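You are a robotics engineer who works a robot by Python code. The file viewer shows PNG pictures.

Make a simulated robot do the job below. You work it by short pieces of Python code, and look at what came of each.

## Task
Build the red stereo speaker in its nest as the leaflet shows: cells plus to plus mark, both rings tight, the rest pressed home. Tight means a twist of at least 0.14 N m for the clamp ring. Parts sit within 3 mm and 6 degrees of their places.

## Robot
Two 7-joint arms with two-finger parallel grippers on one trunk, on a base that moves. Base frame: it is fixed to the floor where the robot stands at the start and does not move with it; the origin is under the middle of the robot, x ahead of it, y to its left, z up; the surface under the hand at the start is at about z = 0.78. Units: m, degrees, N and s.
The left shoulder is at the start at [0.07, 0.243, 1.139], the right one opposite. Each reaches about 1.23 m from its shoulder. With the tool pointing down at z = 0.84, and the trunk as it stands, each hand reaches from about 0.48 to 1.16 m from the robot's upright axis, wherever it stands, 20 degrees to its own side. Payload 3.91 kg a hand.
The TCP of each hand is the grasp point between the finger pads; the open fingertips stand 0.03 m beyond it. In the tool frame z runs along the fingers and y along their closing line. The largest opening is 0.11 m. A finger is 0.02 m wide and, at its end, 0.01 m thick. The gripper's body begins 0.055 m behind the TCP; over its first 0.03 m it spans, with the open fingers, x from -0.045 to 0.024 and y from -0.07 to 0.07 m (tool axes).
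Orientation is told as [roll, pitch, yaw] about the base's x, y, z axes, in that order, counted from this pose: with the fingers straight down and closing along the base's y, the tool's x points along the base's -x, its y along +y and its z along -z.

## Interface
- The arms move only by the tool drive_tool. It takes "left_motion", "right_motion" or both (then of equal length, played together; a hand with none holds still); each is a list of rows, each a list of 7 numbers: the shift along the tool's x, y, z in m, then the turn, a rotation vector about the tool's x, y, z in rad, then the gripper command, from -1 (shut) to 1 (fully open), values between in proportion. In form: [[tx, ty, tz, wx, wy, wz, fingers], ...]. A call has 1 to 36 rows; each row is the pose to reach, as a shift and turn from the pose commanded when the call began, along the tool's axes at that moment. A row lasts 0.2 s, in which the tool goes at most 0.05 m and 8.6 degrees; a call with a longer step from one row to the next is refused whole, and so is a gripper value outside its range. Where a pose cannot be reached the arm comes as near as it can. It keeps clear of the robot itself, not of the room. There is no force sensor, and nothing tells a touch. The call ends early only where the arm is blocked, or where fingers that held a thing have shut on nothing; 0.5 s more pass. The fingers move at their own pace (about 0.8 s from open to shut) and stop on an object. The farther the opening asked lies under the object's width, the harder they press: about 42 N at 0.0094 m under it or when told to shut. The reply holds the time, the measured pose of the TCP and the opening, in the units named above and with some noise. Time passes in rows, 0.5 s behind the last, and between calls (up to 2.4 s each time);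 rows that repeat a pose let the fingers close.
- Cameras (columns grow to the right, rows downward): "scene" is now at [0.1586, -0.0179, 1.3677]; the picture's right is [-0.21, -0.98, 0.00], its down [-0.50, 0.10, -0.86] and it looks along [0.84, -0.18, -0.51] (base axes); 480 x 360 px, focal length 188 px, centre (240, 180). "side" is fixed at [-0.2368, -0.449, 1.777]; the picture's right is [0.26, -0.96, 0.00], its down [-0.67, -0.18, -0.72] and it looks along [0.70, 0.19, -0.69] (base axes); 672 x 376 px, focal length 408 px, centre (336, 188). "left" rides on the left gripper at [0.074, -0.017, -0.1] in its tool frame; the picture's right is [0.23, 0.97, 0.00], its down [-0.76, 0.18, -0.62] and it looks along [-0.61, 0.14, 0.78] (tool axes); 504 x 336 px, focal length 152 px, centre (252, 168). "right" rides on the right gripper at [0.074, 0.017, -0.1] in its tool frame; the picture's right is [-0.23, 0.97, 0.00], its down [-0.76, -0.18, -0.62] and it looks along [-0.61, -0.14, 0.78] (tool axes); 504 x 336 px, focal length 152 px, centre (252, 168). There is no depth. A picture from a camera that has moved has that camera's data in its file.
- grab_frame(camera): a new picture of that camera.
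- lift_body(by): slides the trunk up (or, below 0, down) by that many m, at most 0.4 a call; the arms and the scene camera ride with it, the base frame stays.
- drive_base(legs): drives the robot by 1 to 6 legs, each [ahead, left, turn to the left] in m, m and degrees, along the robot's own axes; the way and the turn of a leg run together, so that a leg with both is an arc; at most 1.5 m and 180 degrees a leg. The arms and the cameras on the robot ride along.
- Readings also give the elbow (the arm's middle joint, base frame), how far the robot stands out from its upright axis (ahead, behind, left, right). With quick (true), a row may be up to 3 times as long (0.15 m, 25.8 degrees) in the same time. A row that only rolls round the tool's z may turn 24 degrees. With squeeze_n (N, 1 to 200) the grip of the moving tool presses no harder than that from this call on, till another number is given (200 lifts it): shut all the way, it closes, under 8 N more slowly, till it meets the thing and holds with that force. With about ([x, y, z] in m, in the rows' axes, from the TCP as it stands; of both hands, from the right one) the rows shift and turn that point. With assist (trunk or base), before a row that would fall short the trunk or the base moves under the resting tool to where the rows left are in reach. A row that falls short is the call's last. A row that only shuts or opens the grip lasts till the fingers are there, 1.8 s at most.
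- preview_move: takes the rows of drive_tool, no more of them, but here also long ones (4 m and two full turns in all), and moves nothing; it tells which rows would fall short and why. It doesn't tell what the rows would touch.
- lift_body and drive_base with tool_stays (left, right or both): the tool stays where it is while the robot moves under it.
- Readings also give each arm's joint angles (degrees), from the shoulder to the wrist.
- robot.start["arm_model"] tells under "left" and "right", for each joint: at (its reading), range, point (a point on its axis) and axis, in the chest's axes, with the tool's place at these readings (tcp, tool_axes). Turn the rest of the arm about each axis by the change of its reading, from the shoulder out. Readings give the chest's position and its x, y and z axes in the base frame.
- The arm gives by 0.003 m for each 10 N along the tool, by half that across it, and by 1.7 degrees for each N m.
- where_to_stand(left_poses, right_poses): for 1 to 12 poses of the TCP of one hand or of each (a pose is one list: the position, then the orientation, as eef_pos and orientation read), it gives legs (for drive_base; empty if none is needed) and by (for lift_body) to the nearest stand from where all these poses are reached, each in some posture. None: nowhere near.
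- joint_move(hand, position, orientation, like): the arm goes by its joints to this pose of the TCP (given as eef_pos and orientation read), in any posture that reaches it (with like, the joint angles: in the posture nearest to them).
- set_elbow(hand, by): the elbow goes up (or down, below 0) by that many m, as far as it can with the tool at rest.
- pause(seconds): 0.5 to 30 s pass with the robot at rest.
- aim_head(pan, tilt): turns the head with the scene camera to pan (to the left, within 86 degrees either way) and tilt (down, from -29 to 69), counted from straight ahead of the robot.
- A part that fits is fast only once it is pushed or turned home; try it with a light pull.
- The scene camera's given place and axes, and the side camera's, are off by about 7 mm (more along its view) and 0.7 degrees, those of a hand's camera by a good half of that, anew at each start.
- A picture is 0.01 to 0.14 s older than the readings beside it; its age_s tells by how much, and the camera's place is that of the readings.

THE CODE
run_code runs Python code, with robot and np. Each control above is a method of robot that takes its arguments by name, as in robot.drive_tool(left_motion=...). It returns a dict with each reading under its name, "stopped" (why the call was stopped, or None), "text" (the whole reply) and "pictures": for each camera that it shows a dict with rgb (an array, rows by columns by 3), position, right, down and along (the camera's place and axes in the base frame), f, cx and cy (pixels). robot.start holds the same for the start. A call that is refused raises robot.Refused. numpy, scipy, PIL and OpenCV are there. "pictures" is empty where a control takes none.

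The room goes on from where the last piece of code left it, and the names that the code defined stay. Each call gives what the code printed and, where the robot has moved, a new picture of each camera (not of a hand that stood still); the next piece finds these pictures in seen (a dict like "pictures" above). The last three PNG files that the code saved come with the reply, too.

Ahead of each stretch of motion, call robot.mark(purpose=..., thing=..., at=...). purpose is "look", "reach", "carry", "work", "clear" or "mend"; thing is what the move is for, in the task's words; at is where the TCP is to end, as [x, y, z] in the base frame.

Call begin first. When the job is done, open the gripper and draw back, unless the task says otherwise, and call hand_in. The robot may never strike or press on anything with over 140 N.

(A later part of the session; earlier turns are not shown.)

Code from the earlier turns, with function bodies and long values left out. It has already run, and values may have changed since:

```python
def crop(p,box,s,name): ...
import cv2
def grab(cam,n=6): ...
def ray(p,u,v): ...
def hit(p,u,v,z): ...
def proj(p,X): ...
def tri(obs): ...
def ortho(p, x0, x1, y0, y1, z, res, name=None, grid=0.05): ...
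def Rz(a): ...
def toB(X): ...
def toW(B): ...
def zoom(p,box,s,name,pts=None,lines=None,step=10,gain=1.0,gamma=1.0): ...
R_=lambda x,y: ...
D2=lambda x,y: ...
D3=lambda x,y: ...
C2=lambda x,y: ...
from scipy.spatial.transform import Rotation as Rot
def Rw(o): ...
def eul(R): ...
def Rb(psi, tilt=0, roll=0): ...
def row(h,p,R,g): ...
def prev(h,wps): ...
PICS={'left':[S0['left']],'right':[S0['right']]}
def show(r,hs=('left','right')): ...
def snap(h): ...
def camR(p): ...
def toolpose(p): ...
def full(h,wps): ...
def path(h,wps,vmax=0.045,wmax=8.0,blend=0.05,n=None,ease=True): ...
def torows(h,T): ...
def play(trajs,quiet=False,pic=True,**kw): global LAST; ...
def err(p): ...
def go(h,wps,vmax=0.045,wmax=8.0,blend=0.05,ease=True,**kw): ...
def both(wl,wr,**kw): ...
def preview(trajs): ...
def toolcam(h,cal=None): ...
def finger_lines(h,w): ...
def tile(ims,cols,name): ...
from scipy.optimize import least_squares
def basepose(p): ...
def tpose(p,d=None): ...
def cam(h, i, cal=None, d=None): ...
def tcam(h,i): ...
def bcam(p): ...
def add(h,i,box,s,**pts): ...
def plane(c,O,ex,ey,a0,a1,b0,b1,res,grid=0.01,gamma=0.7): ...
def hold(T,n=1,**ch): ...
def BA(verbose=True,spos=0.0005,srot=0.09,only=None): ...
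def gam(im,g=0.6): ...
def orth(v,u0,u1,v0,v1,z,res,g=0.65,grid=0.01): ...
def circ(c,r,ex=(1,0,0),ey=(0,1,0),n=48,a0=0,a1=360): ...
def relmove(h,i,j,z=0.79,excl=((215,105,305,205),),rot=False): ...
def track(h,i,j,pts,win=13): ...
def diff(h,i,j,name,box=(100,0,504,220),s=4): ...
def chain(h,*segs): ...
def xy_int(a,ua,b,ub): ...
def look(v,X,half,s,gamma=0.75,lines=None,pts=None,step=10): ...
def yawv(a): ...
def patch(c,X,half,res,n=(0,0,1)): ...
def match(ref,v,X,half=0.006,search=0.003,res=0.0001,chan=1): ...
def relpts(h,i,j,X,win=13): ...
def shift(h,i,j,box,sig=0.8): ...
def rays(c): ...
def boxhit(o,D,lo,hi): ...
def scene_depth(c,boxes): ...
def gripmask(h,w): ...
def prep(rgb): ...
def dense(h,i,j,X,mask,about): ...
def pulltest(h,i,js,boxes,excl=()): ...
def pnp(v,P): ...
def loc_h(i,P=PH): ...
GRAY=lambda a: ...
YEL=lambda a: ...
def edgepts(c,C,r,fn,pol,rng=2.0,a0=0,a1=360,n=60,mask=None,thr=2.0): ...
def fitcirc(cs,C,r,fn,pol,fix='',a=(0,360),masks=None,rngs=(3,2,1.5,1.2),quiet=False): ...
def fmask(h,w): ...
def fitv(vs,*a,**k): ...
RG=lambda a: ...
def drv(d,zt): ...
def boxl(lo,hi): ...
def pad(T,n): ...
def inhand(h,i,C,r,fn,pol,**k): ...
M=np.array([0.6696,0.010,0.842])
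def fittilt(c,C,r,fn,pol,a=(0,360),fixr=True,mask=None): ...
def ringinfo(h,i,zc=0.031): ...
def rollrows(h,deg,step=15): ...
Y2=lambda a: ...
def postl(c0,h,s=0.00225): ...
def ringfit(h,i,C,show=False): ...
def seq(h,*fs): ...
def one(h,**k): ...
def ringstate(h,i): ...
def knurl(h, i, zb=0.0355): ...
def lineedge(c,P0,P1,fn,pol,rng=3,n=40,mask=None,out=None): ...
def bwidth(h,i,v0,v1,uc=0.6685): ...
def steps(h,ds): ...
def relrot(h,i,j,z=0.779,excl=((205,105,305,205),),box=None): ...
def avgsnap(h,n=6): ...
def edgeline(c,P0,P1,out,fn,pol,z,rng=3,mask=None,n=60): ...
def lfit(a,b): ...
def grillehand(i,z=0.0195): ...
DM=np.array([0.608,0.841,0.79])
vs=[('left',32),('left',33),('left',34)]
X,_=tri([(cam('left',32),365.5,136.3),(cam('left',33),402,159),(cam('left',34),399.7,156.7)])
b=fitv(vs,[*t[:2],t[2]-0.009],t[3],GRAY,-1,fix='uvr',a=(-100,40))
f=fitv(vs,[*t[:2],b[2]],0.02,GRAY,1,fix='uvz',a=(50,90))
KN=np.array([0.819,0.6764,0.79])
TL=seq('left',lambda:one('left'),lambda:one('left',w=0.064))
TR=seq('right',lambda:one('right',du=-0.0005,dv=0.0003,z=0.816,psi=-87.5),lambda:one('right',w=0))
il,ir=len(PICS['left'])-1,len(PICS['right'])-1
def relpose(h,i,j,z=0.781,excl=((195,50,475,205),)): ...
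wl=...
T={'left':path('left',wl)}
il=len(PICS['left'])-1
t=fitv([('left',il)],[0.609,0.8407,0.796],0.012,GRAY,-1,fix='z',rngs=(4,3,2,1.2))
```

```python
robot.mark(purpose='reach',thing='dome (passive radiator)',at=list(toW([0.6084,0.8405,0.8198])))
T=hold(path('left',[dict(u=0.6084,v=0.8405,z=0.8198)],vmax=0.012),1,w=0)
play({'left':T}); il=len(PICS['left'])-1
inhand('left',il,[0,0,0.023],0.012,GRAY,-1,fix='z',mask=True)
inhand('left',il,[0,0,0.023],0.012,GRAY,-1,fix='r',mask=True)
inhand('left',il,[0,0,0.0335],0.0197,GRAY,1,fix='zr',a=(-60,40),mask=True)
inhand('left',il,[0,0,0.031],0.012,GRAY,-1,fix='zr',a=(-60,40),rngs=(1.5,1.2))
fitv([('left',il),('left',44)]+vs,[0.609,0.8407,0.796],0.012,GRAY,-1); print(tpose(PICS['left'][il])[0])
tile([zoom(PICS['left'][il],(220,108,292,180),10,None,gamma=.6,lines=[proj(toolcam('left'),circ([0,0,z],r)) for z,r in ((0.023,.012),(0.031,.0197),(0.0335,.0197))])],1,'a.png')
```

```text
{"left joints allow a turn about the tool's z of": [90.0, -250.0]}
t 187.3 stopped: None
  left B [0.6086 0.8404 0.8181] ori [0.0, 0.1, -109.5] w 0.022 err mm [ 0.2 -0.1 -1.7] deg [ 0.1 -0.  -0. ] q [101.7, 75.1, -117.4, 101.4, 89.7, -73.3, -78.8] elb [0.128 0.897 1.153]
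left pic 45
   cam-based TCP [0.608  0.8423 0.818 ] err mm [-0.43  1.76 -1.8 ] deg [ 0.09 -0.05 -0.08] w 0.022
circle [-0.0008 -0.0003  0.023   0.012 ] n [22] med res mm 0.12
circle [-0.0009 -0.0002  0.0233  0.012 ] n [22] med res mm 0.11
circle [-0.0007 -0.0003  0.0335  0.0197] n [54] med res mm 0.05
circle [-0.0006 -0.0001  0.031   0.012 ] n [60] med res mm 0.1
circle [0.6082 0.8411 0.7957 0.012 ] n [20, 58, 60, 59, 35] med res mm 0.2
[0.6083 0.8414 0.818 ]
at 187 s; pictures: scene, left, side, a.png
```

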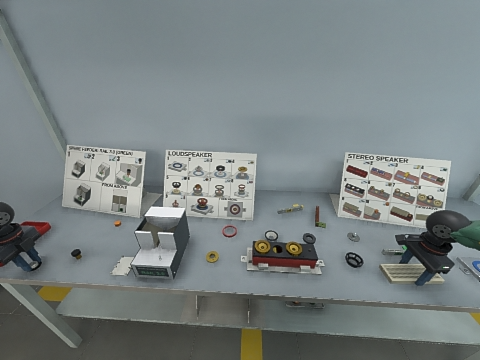

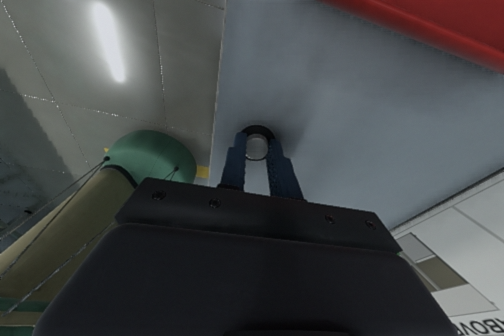

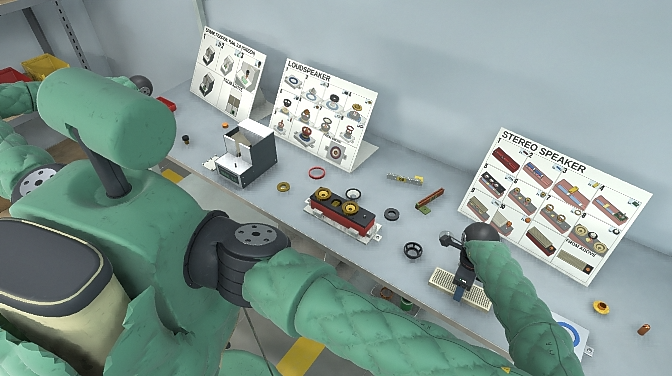

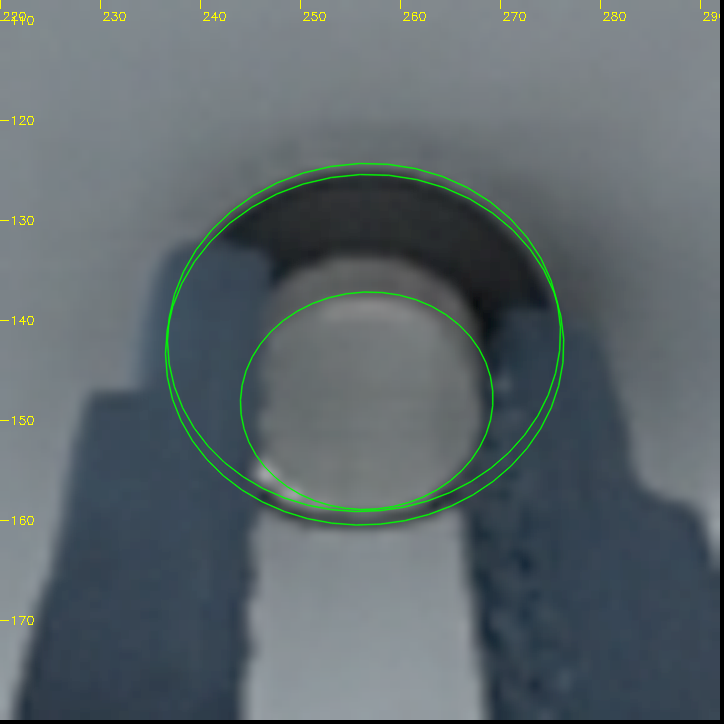

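```python
wl=[dict(z=0.89),dict(u=0.628,v=0.60,z=1.0),dict(u=0.652,v=0.26,z=1.0),dict(u=0.668,v=0.03,z=0.935),dict(u=0.6702,v=0.0095,z=0.90)]
T={'left':path('left',wl)}
r=robot.preview_move(left_motion=torows('left',T['left'])); print(r['text'],T['left'][-4:,:3])
if 'every row' in r['text']:
    robot.mark(purpose='carry',thing='dome (passive radiator)',at=list(toW([0.6702,0.0095,0.90])))
    play(T); il=len(PICS['left'])-1; v=[('left',il)]
    x,R=tpose(PICS['left'][il]); print('tcp',x,'spigot',x+R@[-0.0005,-0.0002,0.039])
    inhand('left',il,[0,0,0.023],0.012,GRAY,-1,fix='z',mask=True)
    fitv(v,[0.6705,0.063,0.8563],0.0259,Y2,-1,fix='r',rngs=(4,2,1.5,1.2))
    fitv(v,[0.6705,0.063,0.8563],0.0259,Y2,-1,fix='z',rngs=(4,2,1.5,1.2))
    fitv(v,[0.6705,0.063,0.852],0.0143,RG,-1,fix='r',rngs=(4,2,1.5,1.2))
    bwidth('left',il,0.02,0.085)
    zoom(PICS['left'][il],(200,20,320,190),7,'a.png',gamma=.6,lines=[proj(cam('left',il),circ([0.6693,0.010,0.8438],.0172))])
```

```text
every row is in reach [[0.6644 0.0817 0.9496]
 [0.6674 0.0399 0.9342]
 [0.6694 0.0174 0.9135]
 [0.6702 0.0095 0.9   ]]
{"left joints allow a turn about the tool's z of": [170.0, -200.0]}
t 192.9 stopped: None
  left B [0.6685 0.0107 0.8996] ori [0.0, 0.1, -109.5] w 0.022 err mm [-1.7  1.2 -0.4] deg [ 0.1 -0.  -0. ] q [102.0, 3.8, -105.6, 108.6, 96.5, -72.1, -2.3] elb [0.605 0.49  1.241]
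left pic 46
   cam-based TCP [0.6698 0.0103 0.8984] err mm [-0.4   0.82 -1.56] deg [ 0.15 -0.14 -0.01] w 0.022
tcp [0.6691 0.0105 0.899 ] spigot [0.6689 0.0101 0.86  ]
circle [-0.0008 -0.      0.023   0.012 ] n [23] med res mm 0.12
circle [0.6703 0.063  0.8564 0.0259] n [60] med res mm 0.08
circle [0.6703 0.063  0.8563 0.0259] n [60] med res mm 0.09
circle [0.6701 0.0628 0.8536 0.0143] n [60] med res mm 0.07
left 46 width 59.59 baffle below tcp 56.32 yaw [1.52 1.23] centre 0.6701
at 193 s; pictures: scene, left, side, a.png
```

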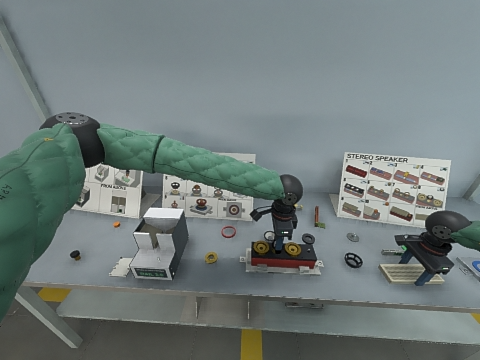

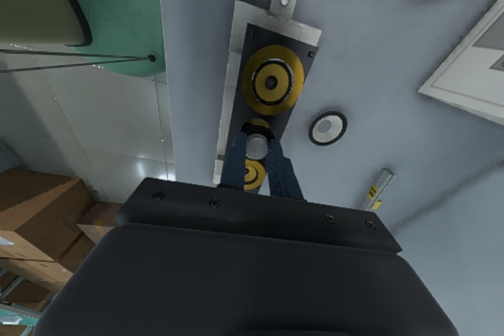

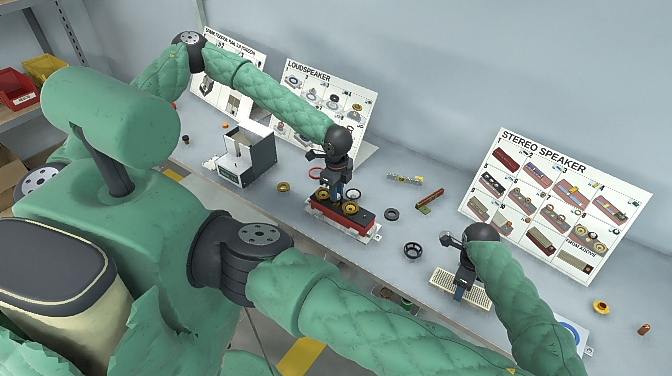

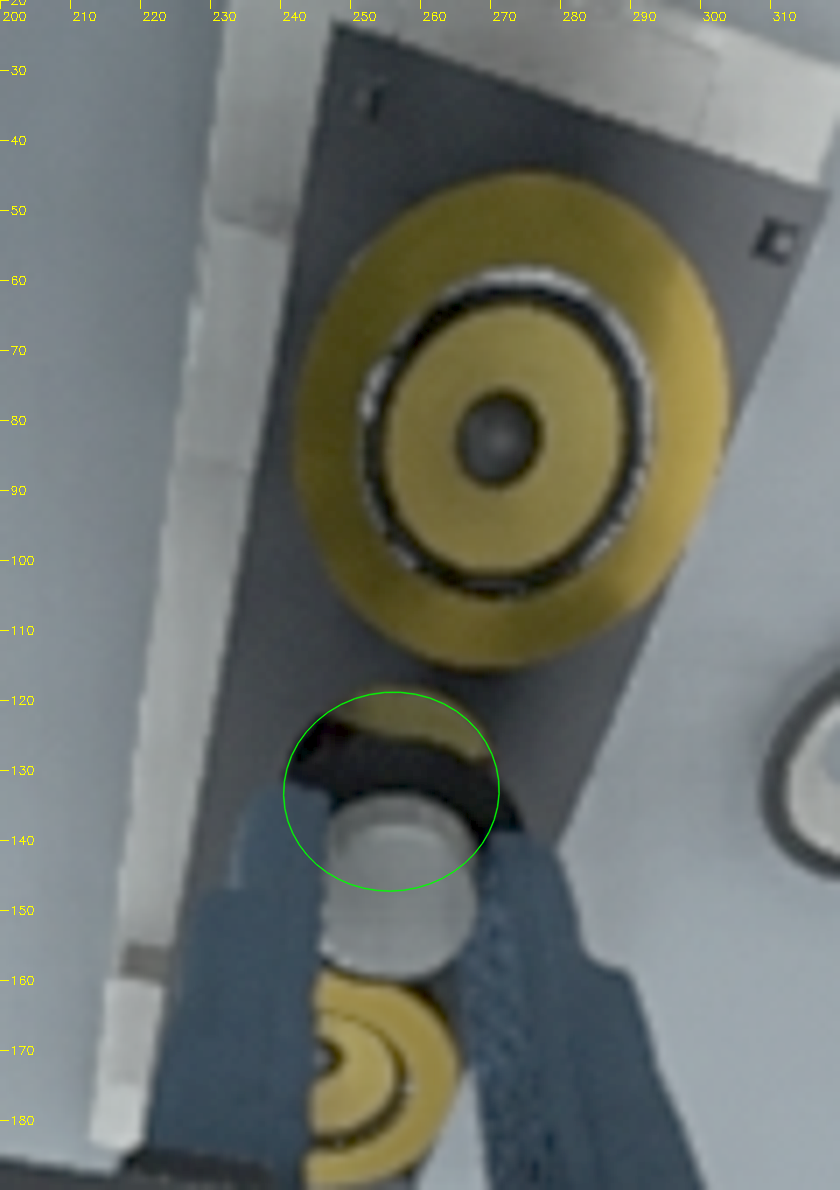

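```python
def domestate(i):
    a=inhand('left',i,[0,0,0.023],0.012,GRAY,-1,fix='ur',mask=True,quiet=True)
    f=inhand('left',i,[0,0,0.0335],0.0197,GRAY,1,fix='ur',a=(-60,40),mask=True,quiet=True)
    x,R=tpose(PICS['left'][i])
    b=inhand('left',i,[0.053,0.001,x[2]-0.8563],0.0259,Y2,-1,fix='r',rngs=(4,2,1.5,1.2),quiet=True)
    print('boss',(a[1:3]*1000).round(2),'flange',(f[1:3]*1000).round(2),'ring B in tool',(b[:3]*1000).round(2)); bwidth('left',i,0.02,0.085)
domestate(46)
robot.mark(purpose='carry',thing='dome (passive radiator)',at=list(toW([0.6704,0.0098,0.877])))
T=chain('left',([dict(u=0.6704,v=0.0098,z=0.888)],dict(vmax=0.007,ease=False)),([dict(z=0.876)],dict(vmax=0.004,ease=False)))
play({'left':T}); il=len(PICS['left'])-1; domestate(il)
sc=bcam(snap('scene')); sd=bcam(snap('side'))
tile([zoom(PICS['left'][k],(220,108,292,180),10,None,gamma=.5) for k in (il-1,il)]+[look(sc,M,20,18,gamma=.55),look(sd,M,20,18,gamma=.55)],2,'a.png')
```

```text
boss [-0.28 21.6 ] flange [-1.01 31.7 ] ring B in tool [52.44  1.1  42.8 ]
left 46 width 59.59 baffle below tcp 56.32 yaw [1.52 1.23] centre 0.6701
{"left joints allow a turn about the tool's z of": [170.0, -190.0]}
t 194.2 stopped: None
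  left B [0.6686 0.0102 0.8769] ori [0.1, 0.1, -109.5] w 0.0216 err mm [-1.8  0.4  0.9] deg [ 0.1 -0.1 -0. ] q [100.6, 3.5, -106.7, 108.3, 94.8, -71.4, -1.9] elb [0.606 0.489 1.226]
left pic 47
   cam-based TCP [0.6705 0.0109 0.8775] err mm [0.09 1.06 1.54] deg [ 0.29 -0.04  0.01] w 0.0216
boss [-0.37 21.31] flange [-0.24 32.45] ring B in tool [51.92  1.14 21.63]
left 47 width 59.34 baffle below tcp 34.99 yaw [1.64 1.28] centre 0.6706
cam (257, 228, 297, 268) 18
cam (317, 184, 357, 224) 18
at 194 s; pictures: scene, left, side, a.png
```

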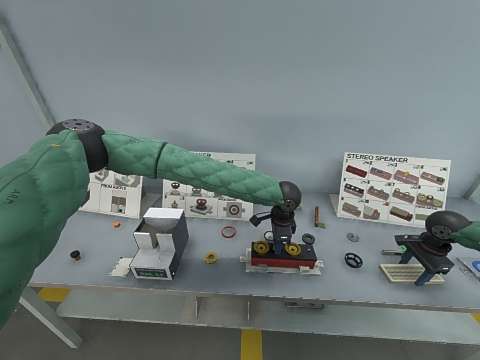

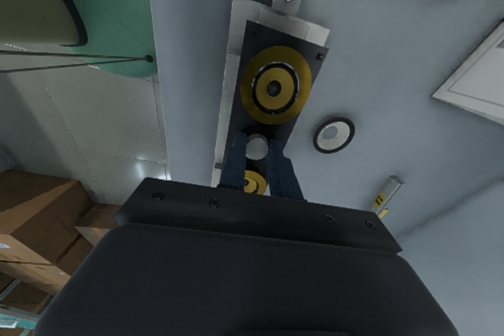

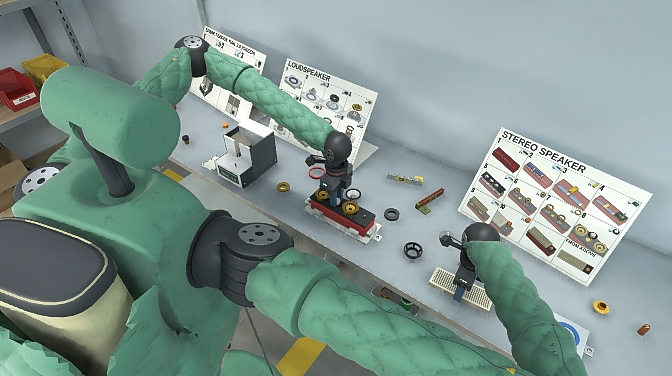

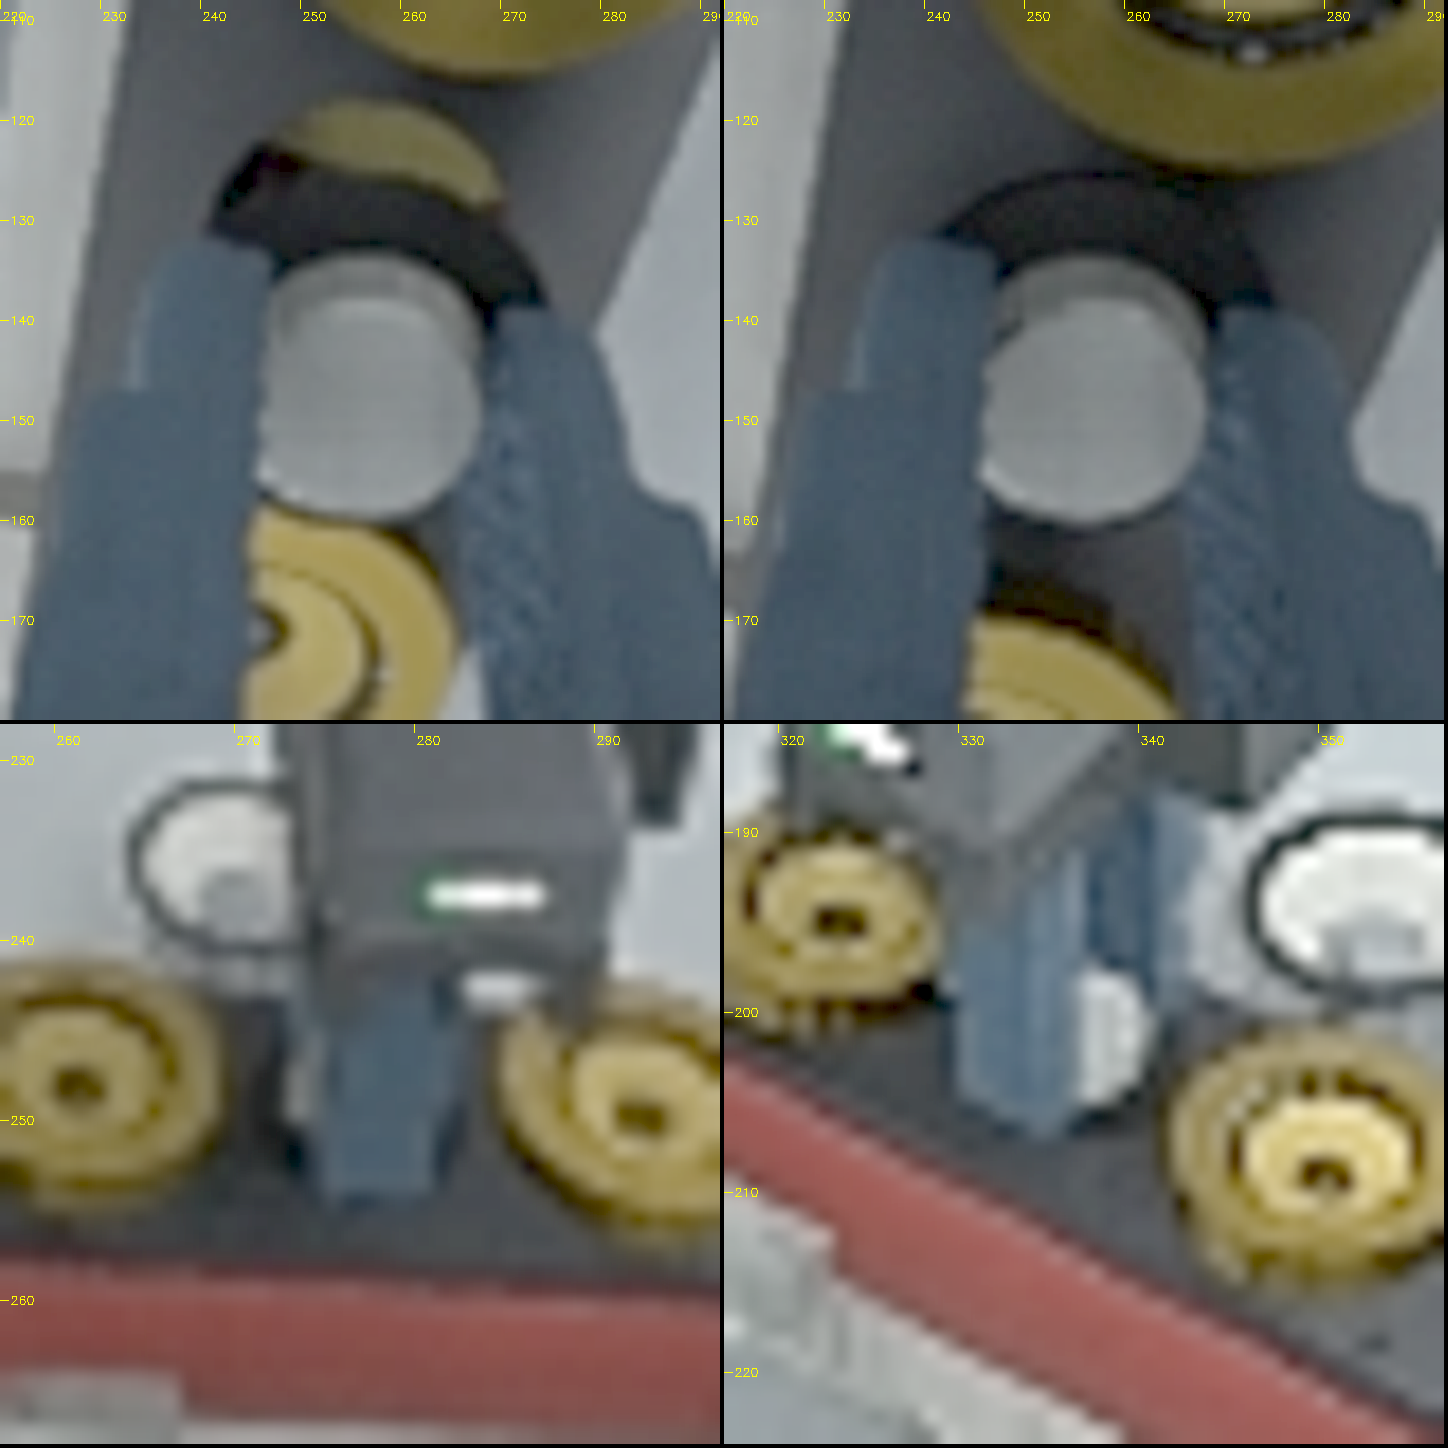

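```python
robot.mark(purpose='work',thing='dome (passive radiator)',at=list(toW([0.6704,0.0098,0.876])))
go('left',[dict(z=0.866)],vmax=0.0035,ease=False); i1=len(PICS['left'])-1; domestate(i1)
go('left',[dict(z=0.8795)],vmax=0.005,ease=False); i2=len(PICS['left'])-1; domestate(i2)
relmove('left',i1,i2,excl=((205,0,335,205),))
print(shift('left',i1,i2,(240,20,325,125)))
tile([zoom(PICS['left'][k],(220,108,292,180),10,None,gamma=.5) for k in (i1,i2)],2,'a.png')
```

```text
{"left joints allow a turn about the tool's z of": [170.0, -190.0]}
t 195.0 stopped: None
  left B [0.6685 0.0102 0.8764] ori [0.1, 0.0, -109.4] w 0.0226 err mm [-1.9  0.4 10.4] deg [ 0.  -0.1  0.1] q [100.3, 3.5, -106.7, 108.0, 94.7, -71.4, -2.0] elb [0.608 0.488 1.227]
left pic 48
   cam-based TCP [0.6691 0.0113 0.8771] err mm [-1.27  1.5  11.15] deg [ 0.07 -0.13  0.11] w 0.0226
boss [-0.24 21.15] flange [-0.12 32.33] ring B in tool [51.92  1.27 21.3 ]
left 48 width 59.26 baffle below tcp 34.67 yaw [1.51 1.22] centre 0.6698
{"left joints allow a turn about the tool's z of": [170.0, -190.0]}
t 195.8 stopped: None
  left B [0.6687 0.0101 0.8766] ori [-0.2, 0.0, -109.5] w 0.0226 err mm [-1.7  0.3 -2.9] deg [-0.   0.2 -0. ] q [100.9, 3.5, -107.0, 108.2, 95.3, -71.1, -2.1] elb [0.604 0.487 1.23 ]
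left pic 49
   cam-based TCP [0.6704 0.0098 0.878 ] err mm [ 0.   -0.   -1.53] deg [0.08 0.09 0.  ] w 0.0226
boss [-0.28 21.11] flange [-0.25 32.14] ring B in tool [51.94  1.23 21.22]
left 49 width 59.44 baffle below tcp 34.77 yaw [1.55 1.26] centre 0.6705
   seen move mm [-0.16  0.02  0.02] n 35 med res 0.12
[0.02 0.02]
at 196 s; pictures: scene, side, a.png
```

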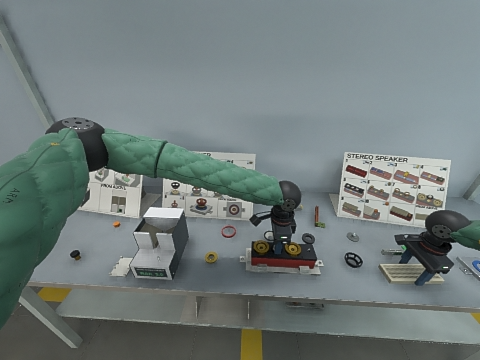

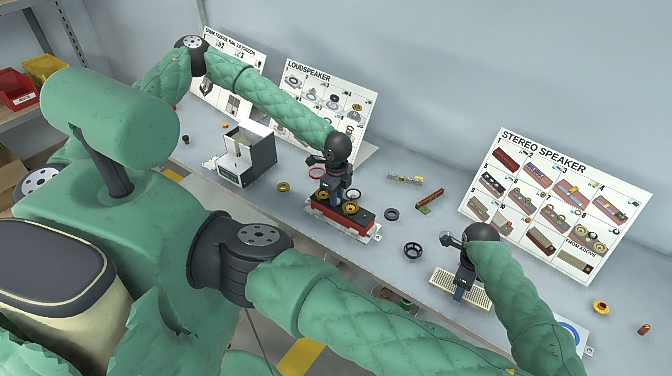

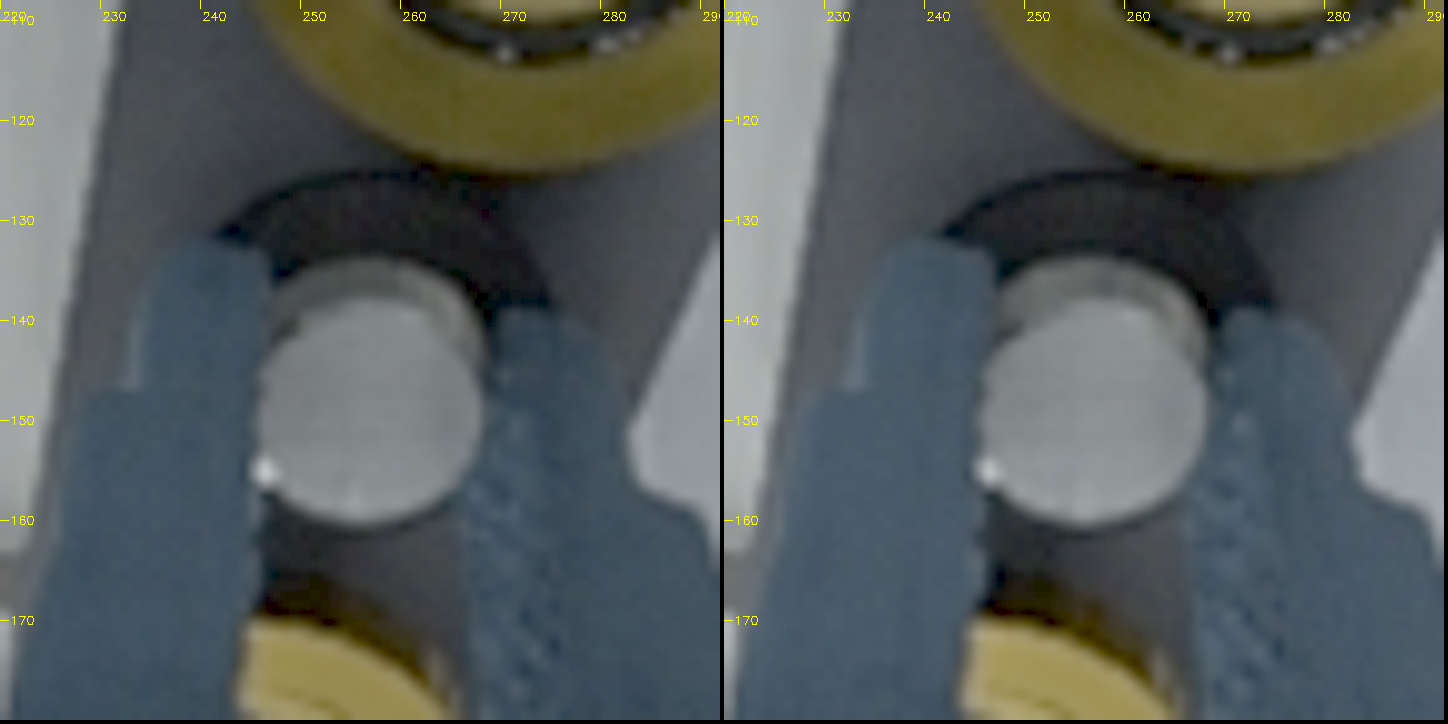

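```python
robot.mark(purpose='work',thing='dome (passive radiator)',at=list(toW([0.6704,0.0098,0.880])))
go('left',[dict(z=0.882)],vmax=0.005,ease=False); i3=len(PICS['left'])-1; domestate(i3)
relmove('left',i2,i3,excl=((205,0,335,205),))
print(shift('left',i2,i3,(250,40,315,125)))
```

```text
{"left joints allow a turn about the tool's z of": [170.0, -190.0]}
t 196.4 stopped: None
  left B [0.6699 0.0109 0.8802] ori [-0.1, -0.1, -109.4] w 0.0226 err mm [-0.5  1.1 -1.8] deg [-0.1  0.1  0.1] q [101.0, 3.6, -106.8, 108.4, 95.4, -71.1, -2.0] elb [0.607 0.486 1.232]
left pic 50
   cam-based TCP [0.6694 0.0112 0.8793] err mm [-0.95  1.4  -2.72] deg [0.01 0.02 0.07] w 0.0226
boss [-0.16 21.12] flange [-0.03 32.38] ring B in tool [51.95  0.97 21.17]
left 50 width 60.48 baffle below tcp 34.88 yaw [1.21 0.99] centre 0.6708
   seen move mm [0.57 0.33 2.34] n 25 med res 0.16
[-0.28 -0.15]
at 196 s; pictures: scene, side
```

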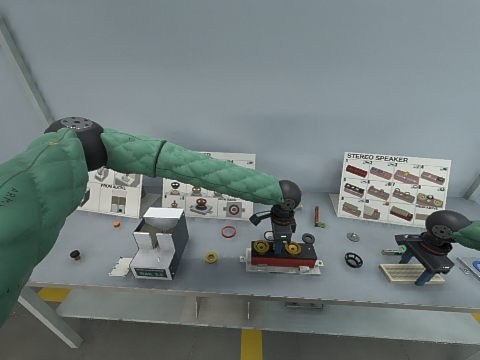

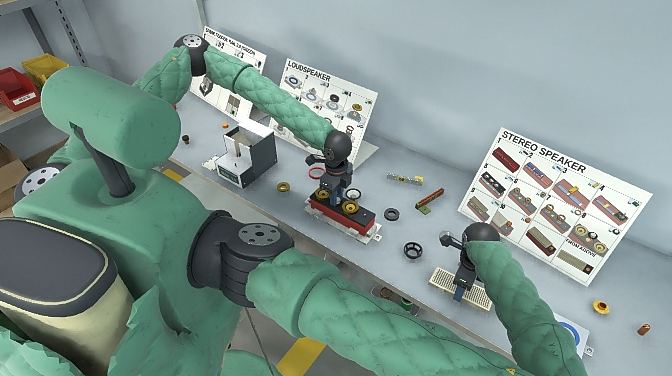

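```python
robot.mark(purpose='clear',thing='dome (passive radiator)',at=list(toW([0.6704,0.0098,0.877])))
play({'left':seq('left',lambda:one('left',z=0.8776),lambda:one('left',w=0.038))}); il=len(PICS['left'])-1
bwidth('left',il,0.02,0.085); fitv([('left',il)],[0.6705,0.063,0.8563],0.0259,Y2,-1,fix='r',rngs=(4,2,1.5,1.2)); fitv([('left',il)],[0.6693,0.010,0.8548],0.012,GRAY,-1,fix='z')
kn=fitv([('left',i) for i in (18,19,26,27)],KN,0.012,lambda a:a[...,0]-0.5*a[...,2],-1)
wl=[dict(z=0.94),dict(u=0.725,v=0.25,z=0.995),dict(u=0.795,v=0.56,z=0.995,w=0.04),dict(u=0.816,v=0.668,z=0.91),dict(u=0.819,v=0.6755,z=0.84)]
wr=[dict(z=0.89),dict(u=0.645,v=-0.27,z=0.918,psi=-89),dict(u=0.657,v=-0.008,z=0.905,psi=-91.4)]
T=both(wl,wr)
print(np.c_[T['left'][:,:3],T['right'][:,:3]].round(3))
print(robot.preview_move(**{h+'_motion':torows(h,t) for h,t in T.items()})['text'])
```

```text
{"left joints allow a turn about the tool's z of": [170.0, -190.0]}
t 197.0 stopped: None
  left B [0.6684 0.0117 0.8779] ori [-0.2, -0.1, -109.4] w 0.0384 err mm [-2.   1.9  0.3] deg [-0.1  0.2  0.1] q [100.8, 3.6, -106.9, 108.3, 95.2, -71.1, -2.0] elb [0.605 0.486 1.23 ]
left pic 51
   cam-based TCP [0.6692 0.0107 0.8775] err mm [-1.25  0.86 -0.11] deg [-0.01  0.09  0.12] w 0.0384
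left 51 width 59.5 baffle below tcp 35.05 yaw [1.25 0.88] centre 0.6694
circle [0.6695 0.0624 0.8561 0.0259] n [58] med res mm 0.07
circle [0.6684 0.0093 0.8548 0.0119] n [58] med res mm 0.21
circle [0.8181 0.676  0.7924 0.012 ] n [32, 60, 58, 56] med res mm 0.29
[[ 0.67   0.01   0.893  0.635 -0.436  0.825]
 [ 0.671  0.013  0.922  0.635 -0.436  0.843]
 [ 0.678  0.045  0.947  0.635 -0.434  0.868]
 [ 0.688  0.086  0.957  0.636 -0.417  0.888]
 [ 0.697  0.127  0.967  0.638 -0.393  0.897]
 [ 0.706  0.168  0.976  0.639 -0.368  0.901]
 [ 0.716  0.209  0.986  0.641 -0.343  0.906]
 [ 0.725  0.25   0.992  0.642 -0.317  0.91 ]
 [ 0.735  0.292  0.995  0.644 -0.292  0.913]
 [ 0.744  0.334  0.995  0.645 -0.266  0.915]
 [ 0.754  0.376  0.995  0.646 -0.241  0.916]
 [ 0.763  0.418  0.995  0.648 -0.215  0.915]
 [ 0.773  0.46   0.995  0.649 -0.189  0.914]
 [ 0.782  0.502  0.995  0.65  -0.163  0.913]
 [ 0.791  0.544  0.991  0.651 -0.138  0.911]
 [ 0.799  0.583  0.975  0.652 -0.112  0.91 ]
 [ 0.806  0.617  0.95   0.653 -0.086  0.909]
 [ 0.812  0.649  0.922  0.655 -0.061  0.908]
 [ 0.817  0.67   0.885  0.656 -0.035  0.906]
 [ 0.818  0.674  0.855  0.657 -0.017  0.905]
 [ 0.819  0.676  0.84   0.657 -0.008  0.905]]
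every row is in reach
at 197 s; pictures: scene, left, side
```

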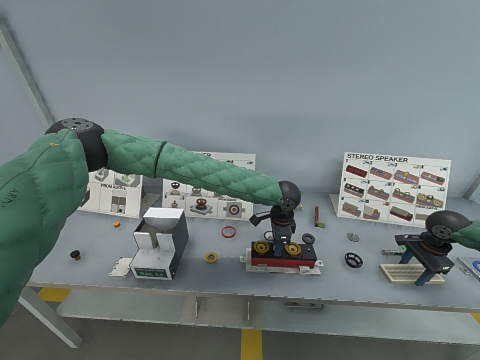

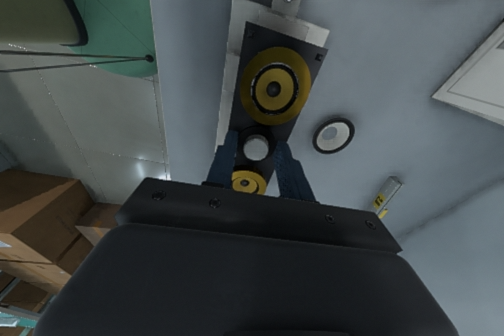

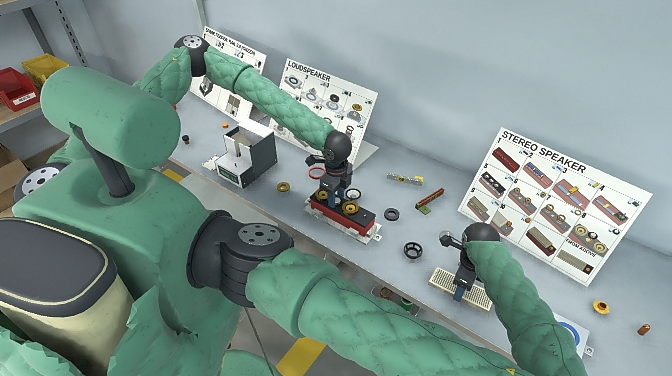

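```python
wr[-1]['psi']=-91.2
T=both(wl,wr)
robot.mark(purpose='carry',thing='grille',at=list(toW([0.657,-0.008,0.905])))
play(T); il,ir=len(PICS['left'])-1,len(PICS['right'])-1
gz,gL,ge=grillehand(ir)
OR=lambda a:a[...,0]-0.5*a[...,2]
fitv([('left',il)],[0.8185,0.676,0.791],0.012,OR,-1,fix='z',rngs=(4,3,2,1.2)); print(tpose(PICS['left'][il])[0])
tile([zoom(PICS['right'][ir],(160,0,340,210),5,None,gamma=.8),look(('left',il),KN,30,10)],2,'h.png')
```

```text
{"left joints allow a turn about the tool's z of": [100.0, -240.0], "right joints allow a turn about the tool's z of": [170.0, -170.0]}
t 202.3 stopped: None
  left B [0.8182 0.6749 0.8386] ori [-0.2, -0.1, -109.4] w 0.0384 err mm [-0.8 -0.6 -1.4] deg [-0.1  0.2  0.1] q [97.3, 49.9, -111.8, 89.0, 95.0, -73.6, -66.8] elb [0.35  0.828 1.172]
  right B [ 0.6572 -0.0066  0.9058] ori [0.1, 0.0, -110.7] w 0.0587 err mm [0.2 1.4 0.8] deg [-0.  -0.1 -0. ] q [74.2, 64.1, -77.7, 137.0, -96.7, 93.5, -2.4] elb [ 0.578 -0.507  1.074]
left pic 52
   cam-based TCP [0.8191 0.6761 0.8395] err mm [ 0.1   0.55 -0.54] deg [0.09 0.09 0.12] w 0.0384
right pic 54
   cam-based TCP [ 0.6579 -0.0064  0.9061] err mm [0.91 1.55 1.09] deg [ 0.07 -0.06 -0.05] w 0.0587
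grille top z 20.2 y -0.14 slopes deg [-0.12 -0.09  0.65] end x 84.82
circle [0.8177 0.675  0.791  0.0121] n [60] med res mm 0.12
[0.8186 0.6754 0.8391]
('left', 52) (226, 105, 286, 165) 10
at 202 s; pictures: scene, right, left, side, h.png
```

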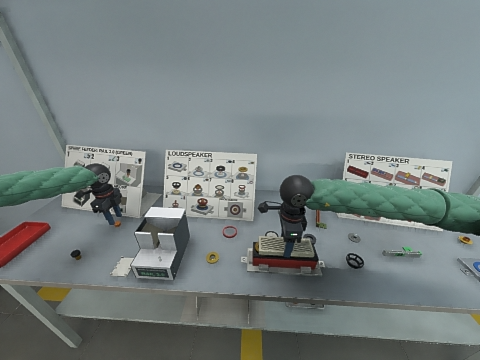

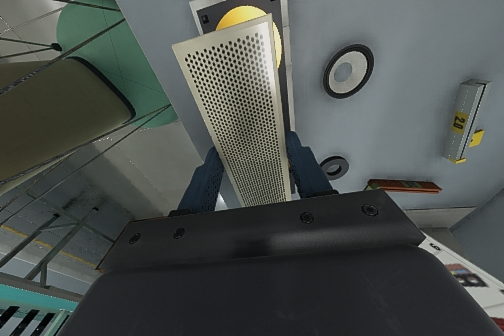

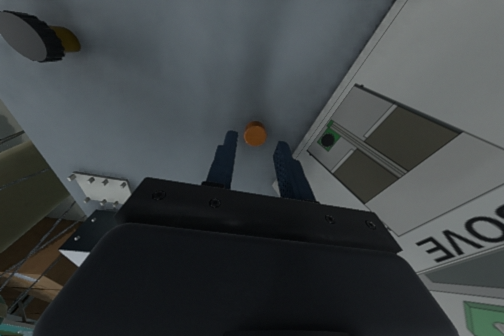

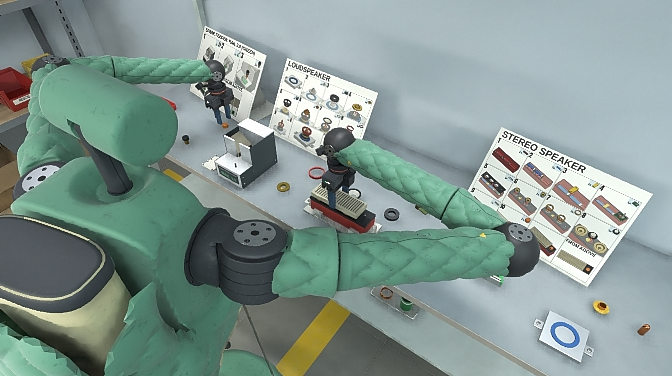

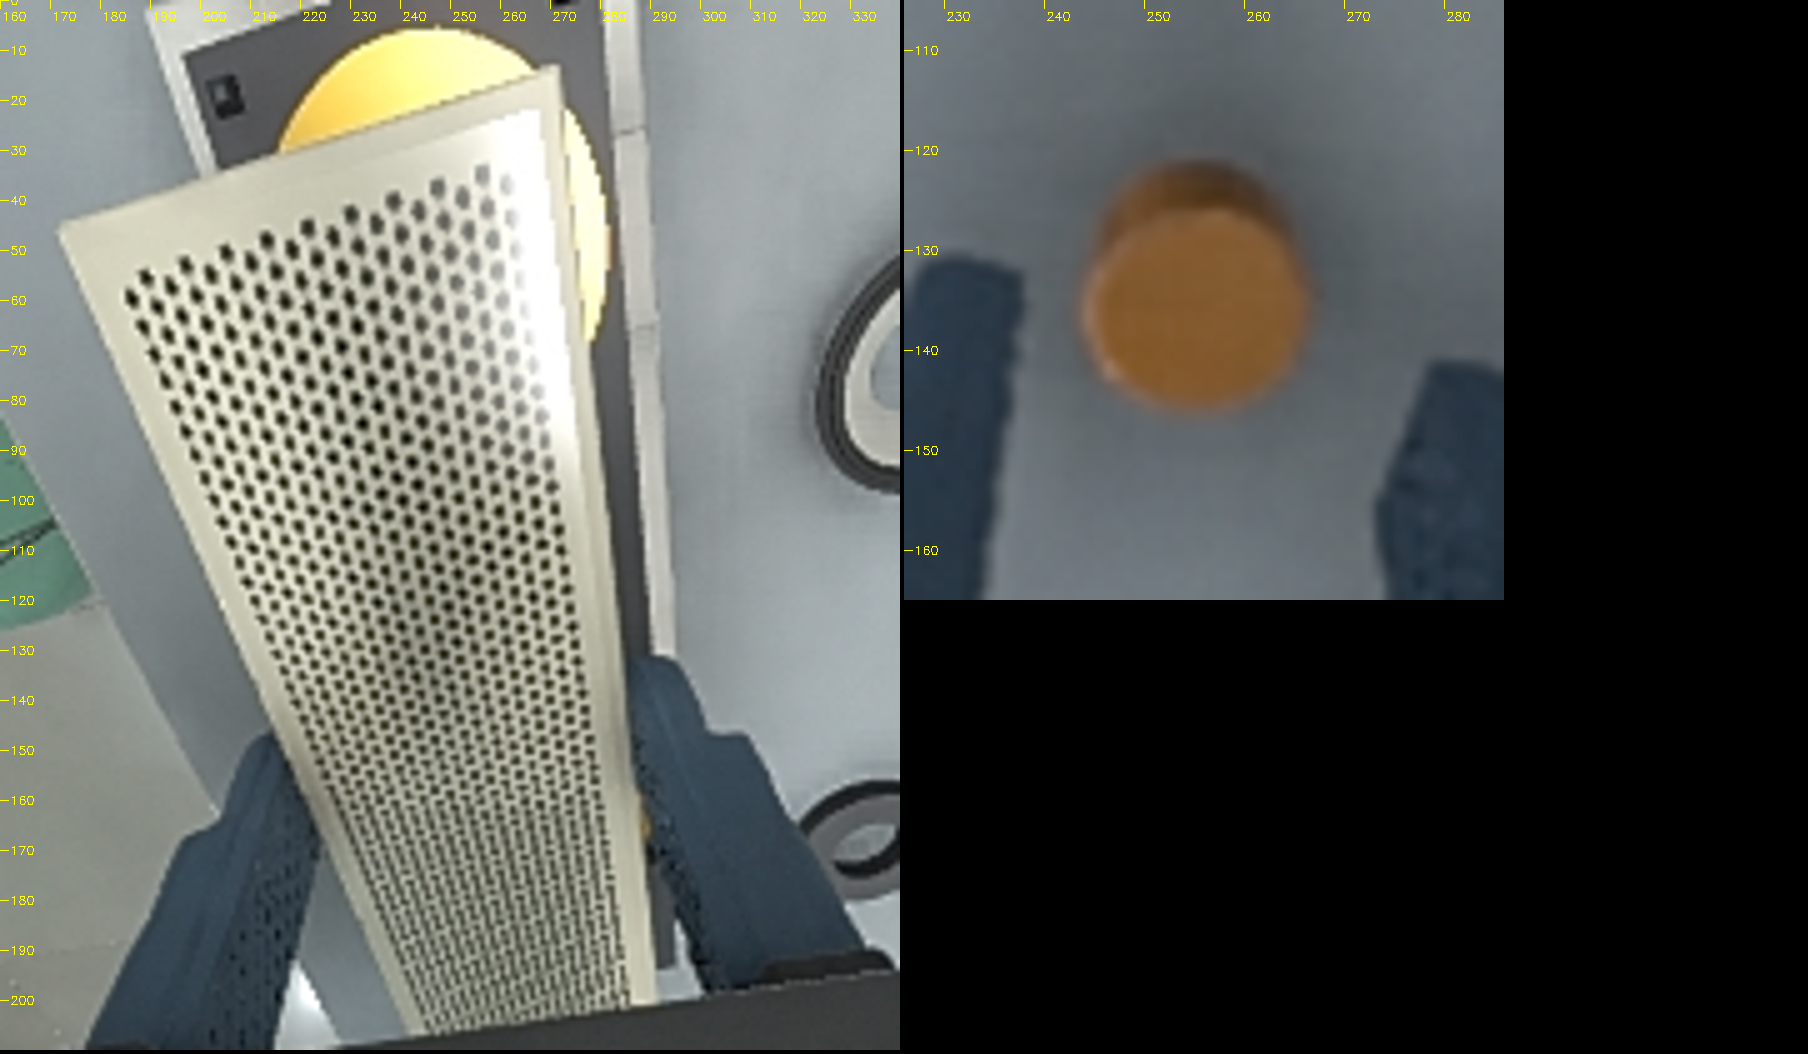

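```python
c=tcam('right',54); x,R=tpose(PICS['right'][54]); print(x)
for z in (0.0605,0.0615,0.0625):
    Xb=np.vstack([edgeline(c,[0.098,0.0415],[0.080,0.0415],[0,1],GRAY,1,z,2.5,n=20),edgeline(c,[0.055,0.0415],[0.005,0.0415],[0,1],GRAY,1,z,2.2,n=40),edgeline(c,[-0.085,0.0415],[-0.108,0.0415],[0,1],GRAY,1,z,2,n=15)])
    b=lfit(Xb[:,0],Xb[:,1])
    Xf=edgeline(c,[0.100,-0.0185],[0.091,-0.0185],[0,-1],GRAY,1,z,2.5,n=20)
    Xe=edgeline(c,[0.102,-0.016],[0.102,-0.006],[1,0],GRAY,1,z,3,n=20)
    Xr=edgeline(c,[-0.112,0.0365],[-0.112,0.0395],[-1,0],GRAY,1,z,3,n=6)
    print(z,'back',b[0].round(4),np.degrees(b[1]).round(2),'width',(b[0]+b[1]*0.095-np.median(Xf[:,1])).round(4),'end',np.median(Xe[:,0]).round(4),'far end',np.median(Xr[:,0]).round(4) if len(Xr) else None)
inhand('right',54,[0.069,0.0115,0.049],0.0259,GRAY,-1,fix='r',a=(-48,35))
inhand('right',54,[0.069,0.0115,0.049],0.0259,GRAY,-1,fix='zr',a=(-48,35))
# geometry from the left pictures
for i in (46,51):
    cl=cam('left',i); rb=fitv([('left',i)],[0.67,0.063,0.8563],0.0259,Y2,-1,fix='r',quiet=True)
    Xe=edgeline(cl,[0.65,0.0958],[0.69,0.095],[0,1],GRAY,1,0.8438,3,n=20); print('end - ringB',np.median(Xe[:,1])-rb[1])
cl=cam('left',46); print('posts',hit(cl,252.7,34.5,0.846),hit(cl,310.8,54.3,0.846))
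cr=cam('right',46); print('right posts',hit(cr,222,120,0.846),hit(cr,277.5,113.3,0.846),'ring A (0.6684,-0.0439)')
print('near post in tool',hit(c,205.3,19,0.059))
```

```text
[ 0.6576 -0.0066  0.906 ]
0.0605 back 0.041 -0.04 width 0.0594 end 0.1024 far end -0.1092
0.0615 back 0.0411 -0.03 width 0.0598 end 0.1026 far end -0.1104
0.0625 back 0.0413 -0.03 width 0.0602 end 0.1028 far end -0.1116
circle [0.0696 0.0113 0.0474 0.0259] n [58] med res mm 0.05
circle [0.0698 0.0112 0.049  0.0259] n [58] med res mm 0.05
end - ringB 0.032706198526799984
end - ringB 0.03276367510179971
posts [0.6467 0.0906 0.846 ] [0.6957 0.0895 0.846 ]
right posts [ 0.6924 -0.0711  0.846 ] [ 0.6434 -0.0709  0.846 ] ring A (0.6684,-0.0439)
near post in tool [ 0.0968 -0.0135  0.059 ]
at 202 s; pictures: none, as the robot has not moved
```

```python
robot.mark(purpose='carry',thing='grille',at=list(toW([0.6689,0.0094,0.896])))
TL=path('left',[dict(u=0.8182,v=0.6751,z=0.814)],vmax=0.013)
TR=path('right',[dict(u=0.6689,v=0.0094,z=0.8955,psi=-91.25)],n=len(TL))
play({'left':hold(TL,1,w=0),'right':hold(TR,1)}); il,ir=len(PICS['left'])-1,len(PICS['right'])-1
inhand('left',il,[0,0,0.022],0.012,OR,-1,fix='z',mask=True); inhand('left',il,[0,0,0.0335],0.012,OR,-1,fix='zr',a=(-60,40))
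for i in (54,ir):
    x,R=tpose(PICS['right'][i]); print(i,x)
    fitv([('right',i)],[0.764,0.043,0.795],0.026,GRAY,1,fix='z',rngs=(8,4,2,1.2))
tile([zoom(PICS['right'][ir],(160,0,340,210),5,None,gamma=.8),zoom(PICS['left'][il],(220,108,292,180),10,None,gamma=.6,lines=[proj(toolcam('left'),circ([0,0,z],r)) for z,r in ((0.022,.012),(0.0335,.012))])],2,'h.png')
tile([orth(('right',k),0.62,0.81,-0.02,0.13,0.783,0.00022,g=0.9) for k in (54,ir)],2,'a.png')
```

```text
{"left joints allow a turn about the tool's z of": [100.0, -240.0], "right joints allow a turn about the tool's z of": [170.0, -170.0]}
t 204.3 stopped: None
  left B [0.8182 0.6761 0.8143] ori [-0.3, -0.1, -109.4] w 0.0226 err mm [0.  1.  0.3] deg [-0.1  0.3  0.1] q [95.3, 49.6, -111.7, 88.4, 94.0, -72.2, -66.8] elb [0.357 0.827 1.16 ]
  right B [0.6698 0.01   0.8961] ori [0.1, 0.0, -110.7] w 0.0587 err mm [0.9 0.6 0.6] deg [-0.   -0.1   0.05] q [73.6, 61.7, -78.1, 135.0, -97.9, 93.4, -2.1] elb [ 0.594 -0.487  1.064]
left pic 53
   cam-based TCP [0.818  0.676  0.8121] err mm [-0.22  0.92 -1.9 ] deg [-0.04  0.15 -0.03] w 0.0226
right pic 55
   cam-based TCP [0.6697 0.0091 0.8972] err mm [ 0.79 -0.32  1.68] deg [-0.02 -0.13  0.01] w 0.0587
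circle [-0.0009  0.0002  0.022   0.0127] n [23] med res mm 0.09
circle [-0.0013  0.0001  0.0335  0.012 ] n [57] med res mm 0.18
54 [ 0.6576 -0.0066  0.906 ]
circle [0.7662 0.0425 0.795  0.0243] n [19] med res mm 0.43
55 [0.6697 0.0095 0.8966]
circle [0.7629 0.0456 0.795  0.0261] n [10] med res mm 0.22
at 204 s; pictures: scene, right, left, side, h.png, a.png
```

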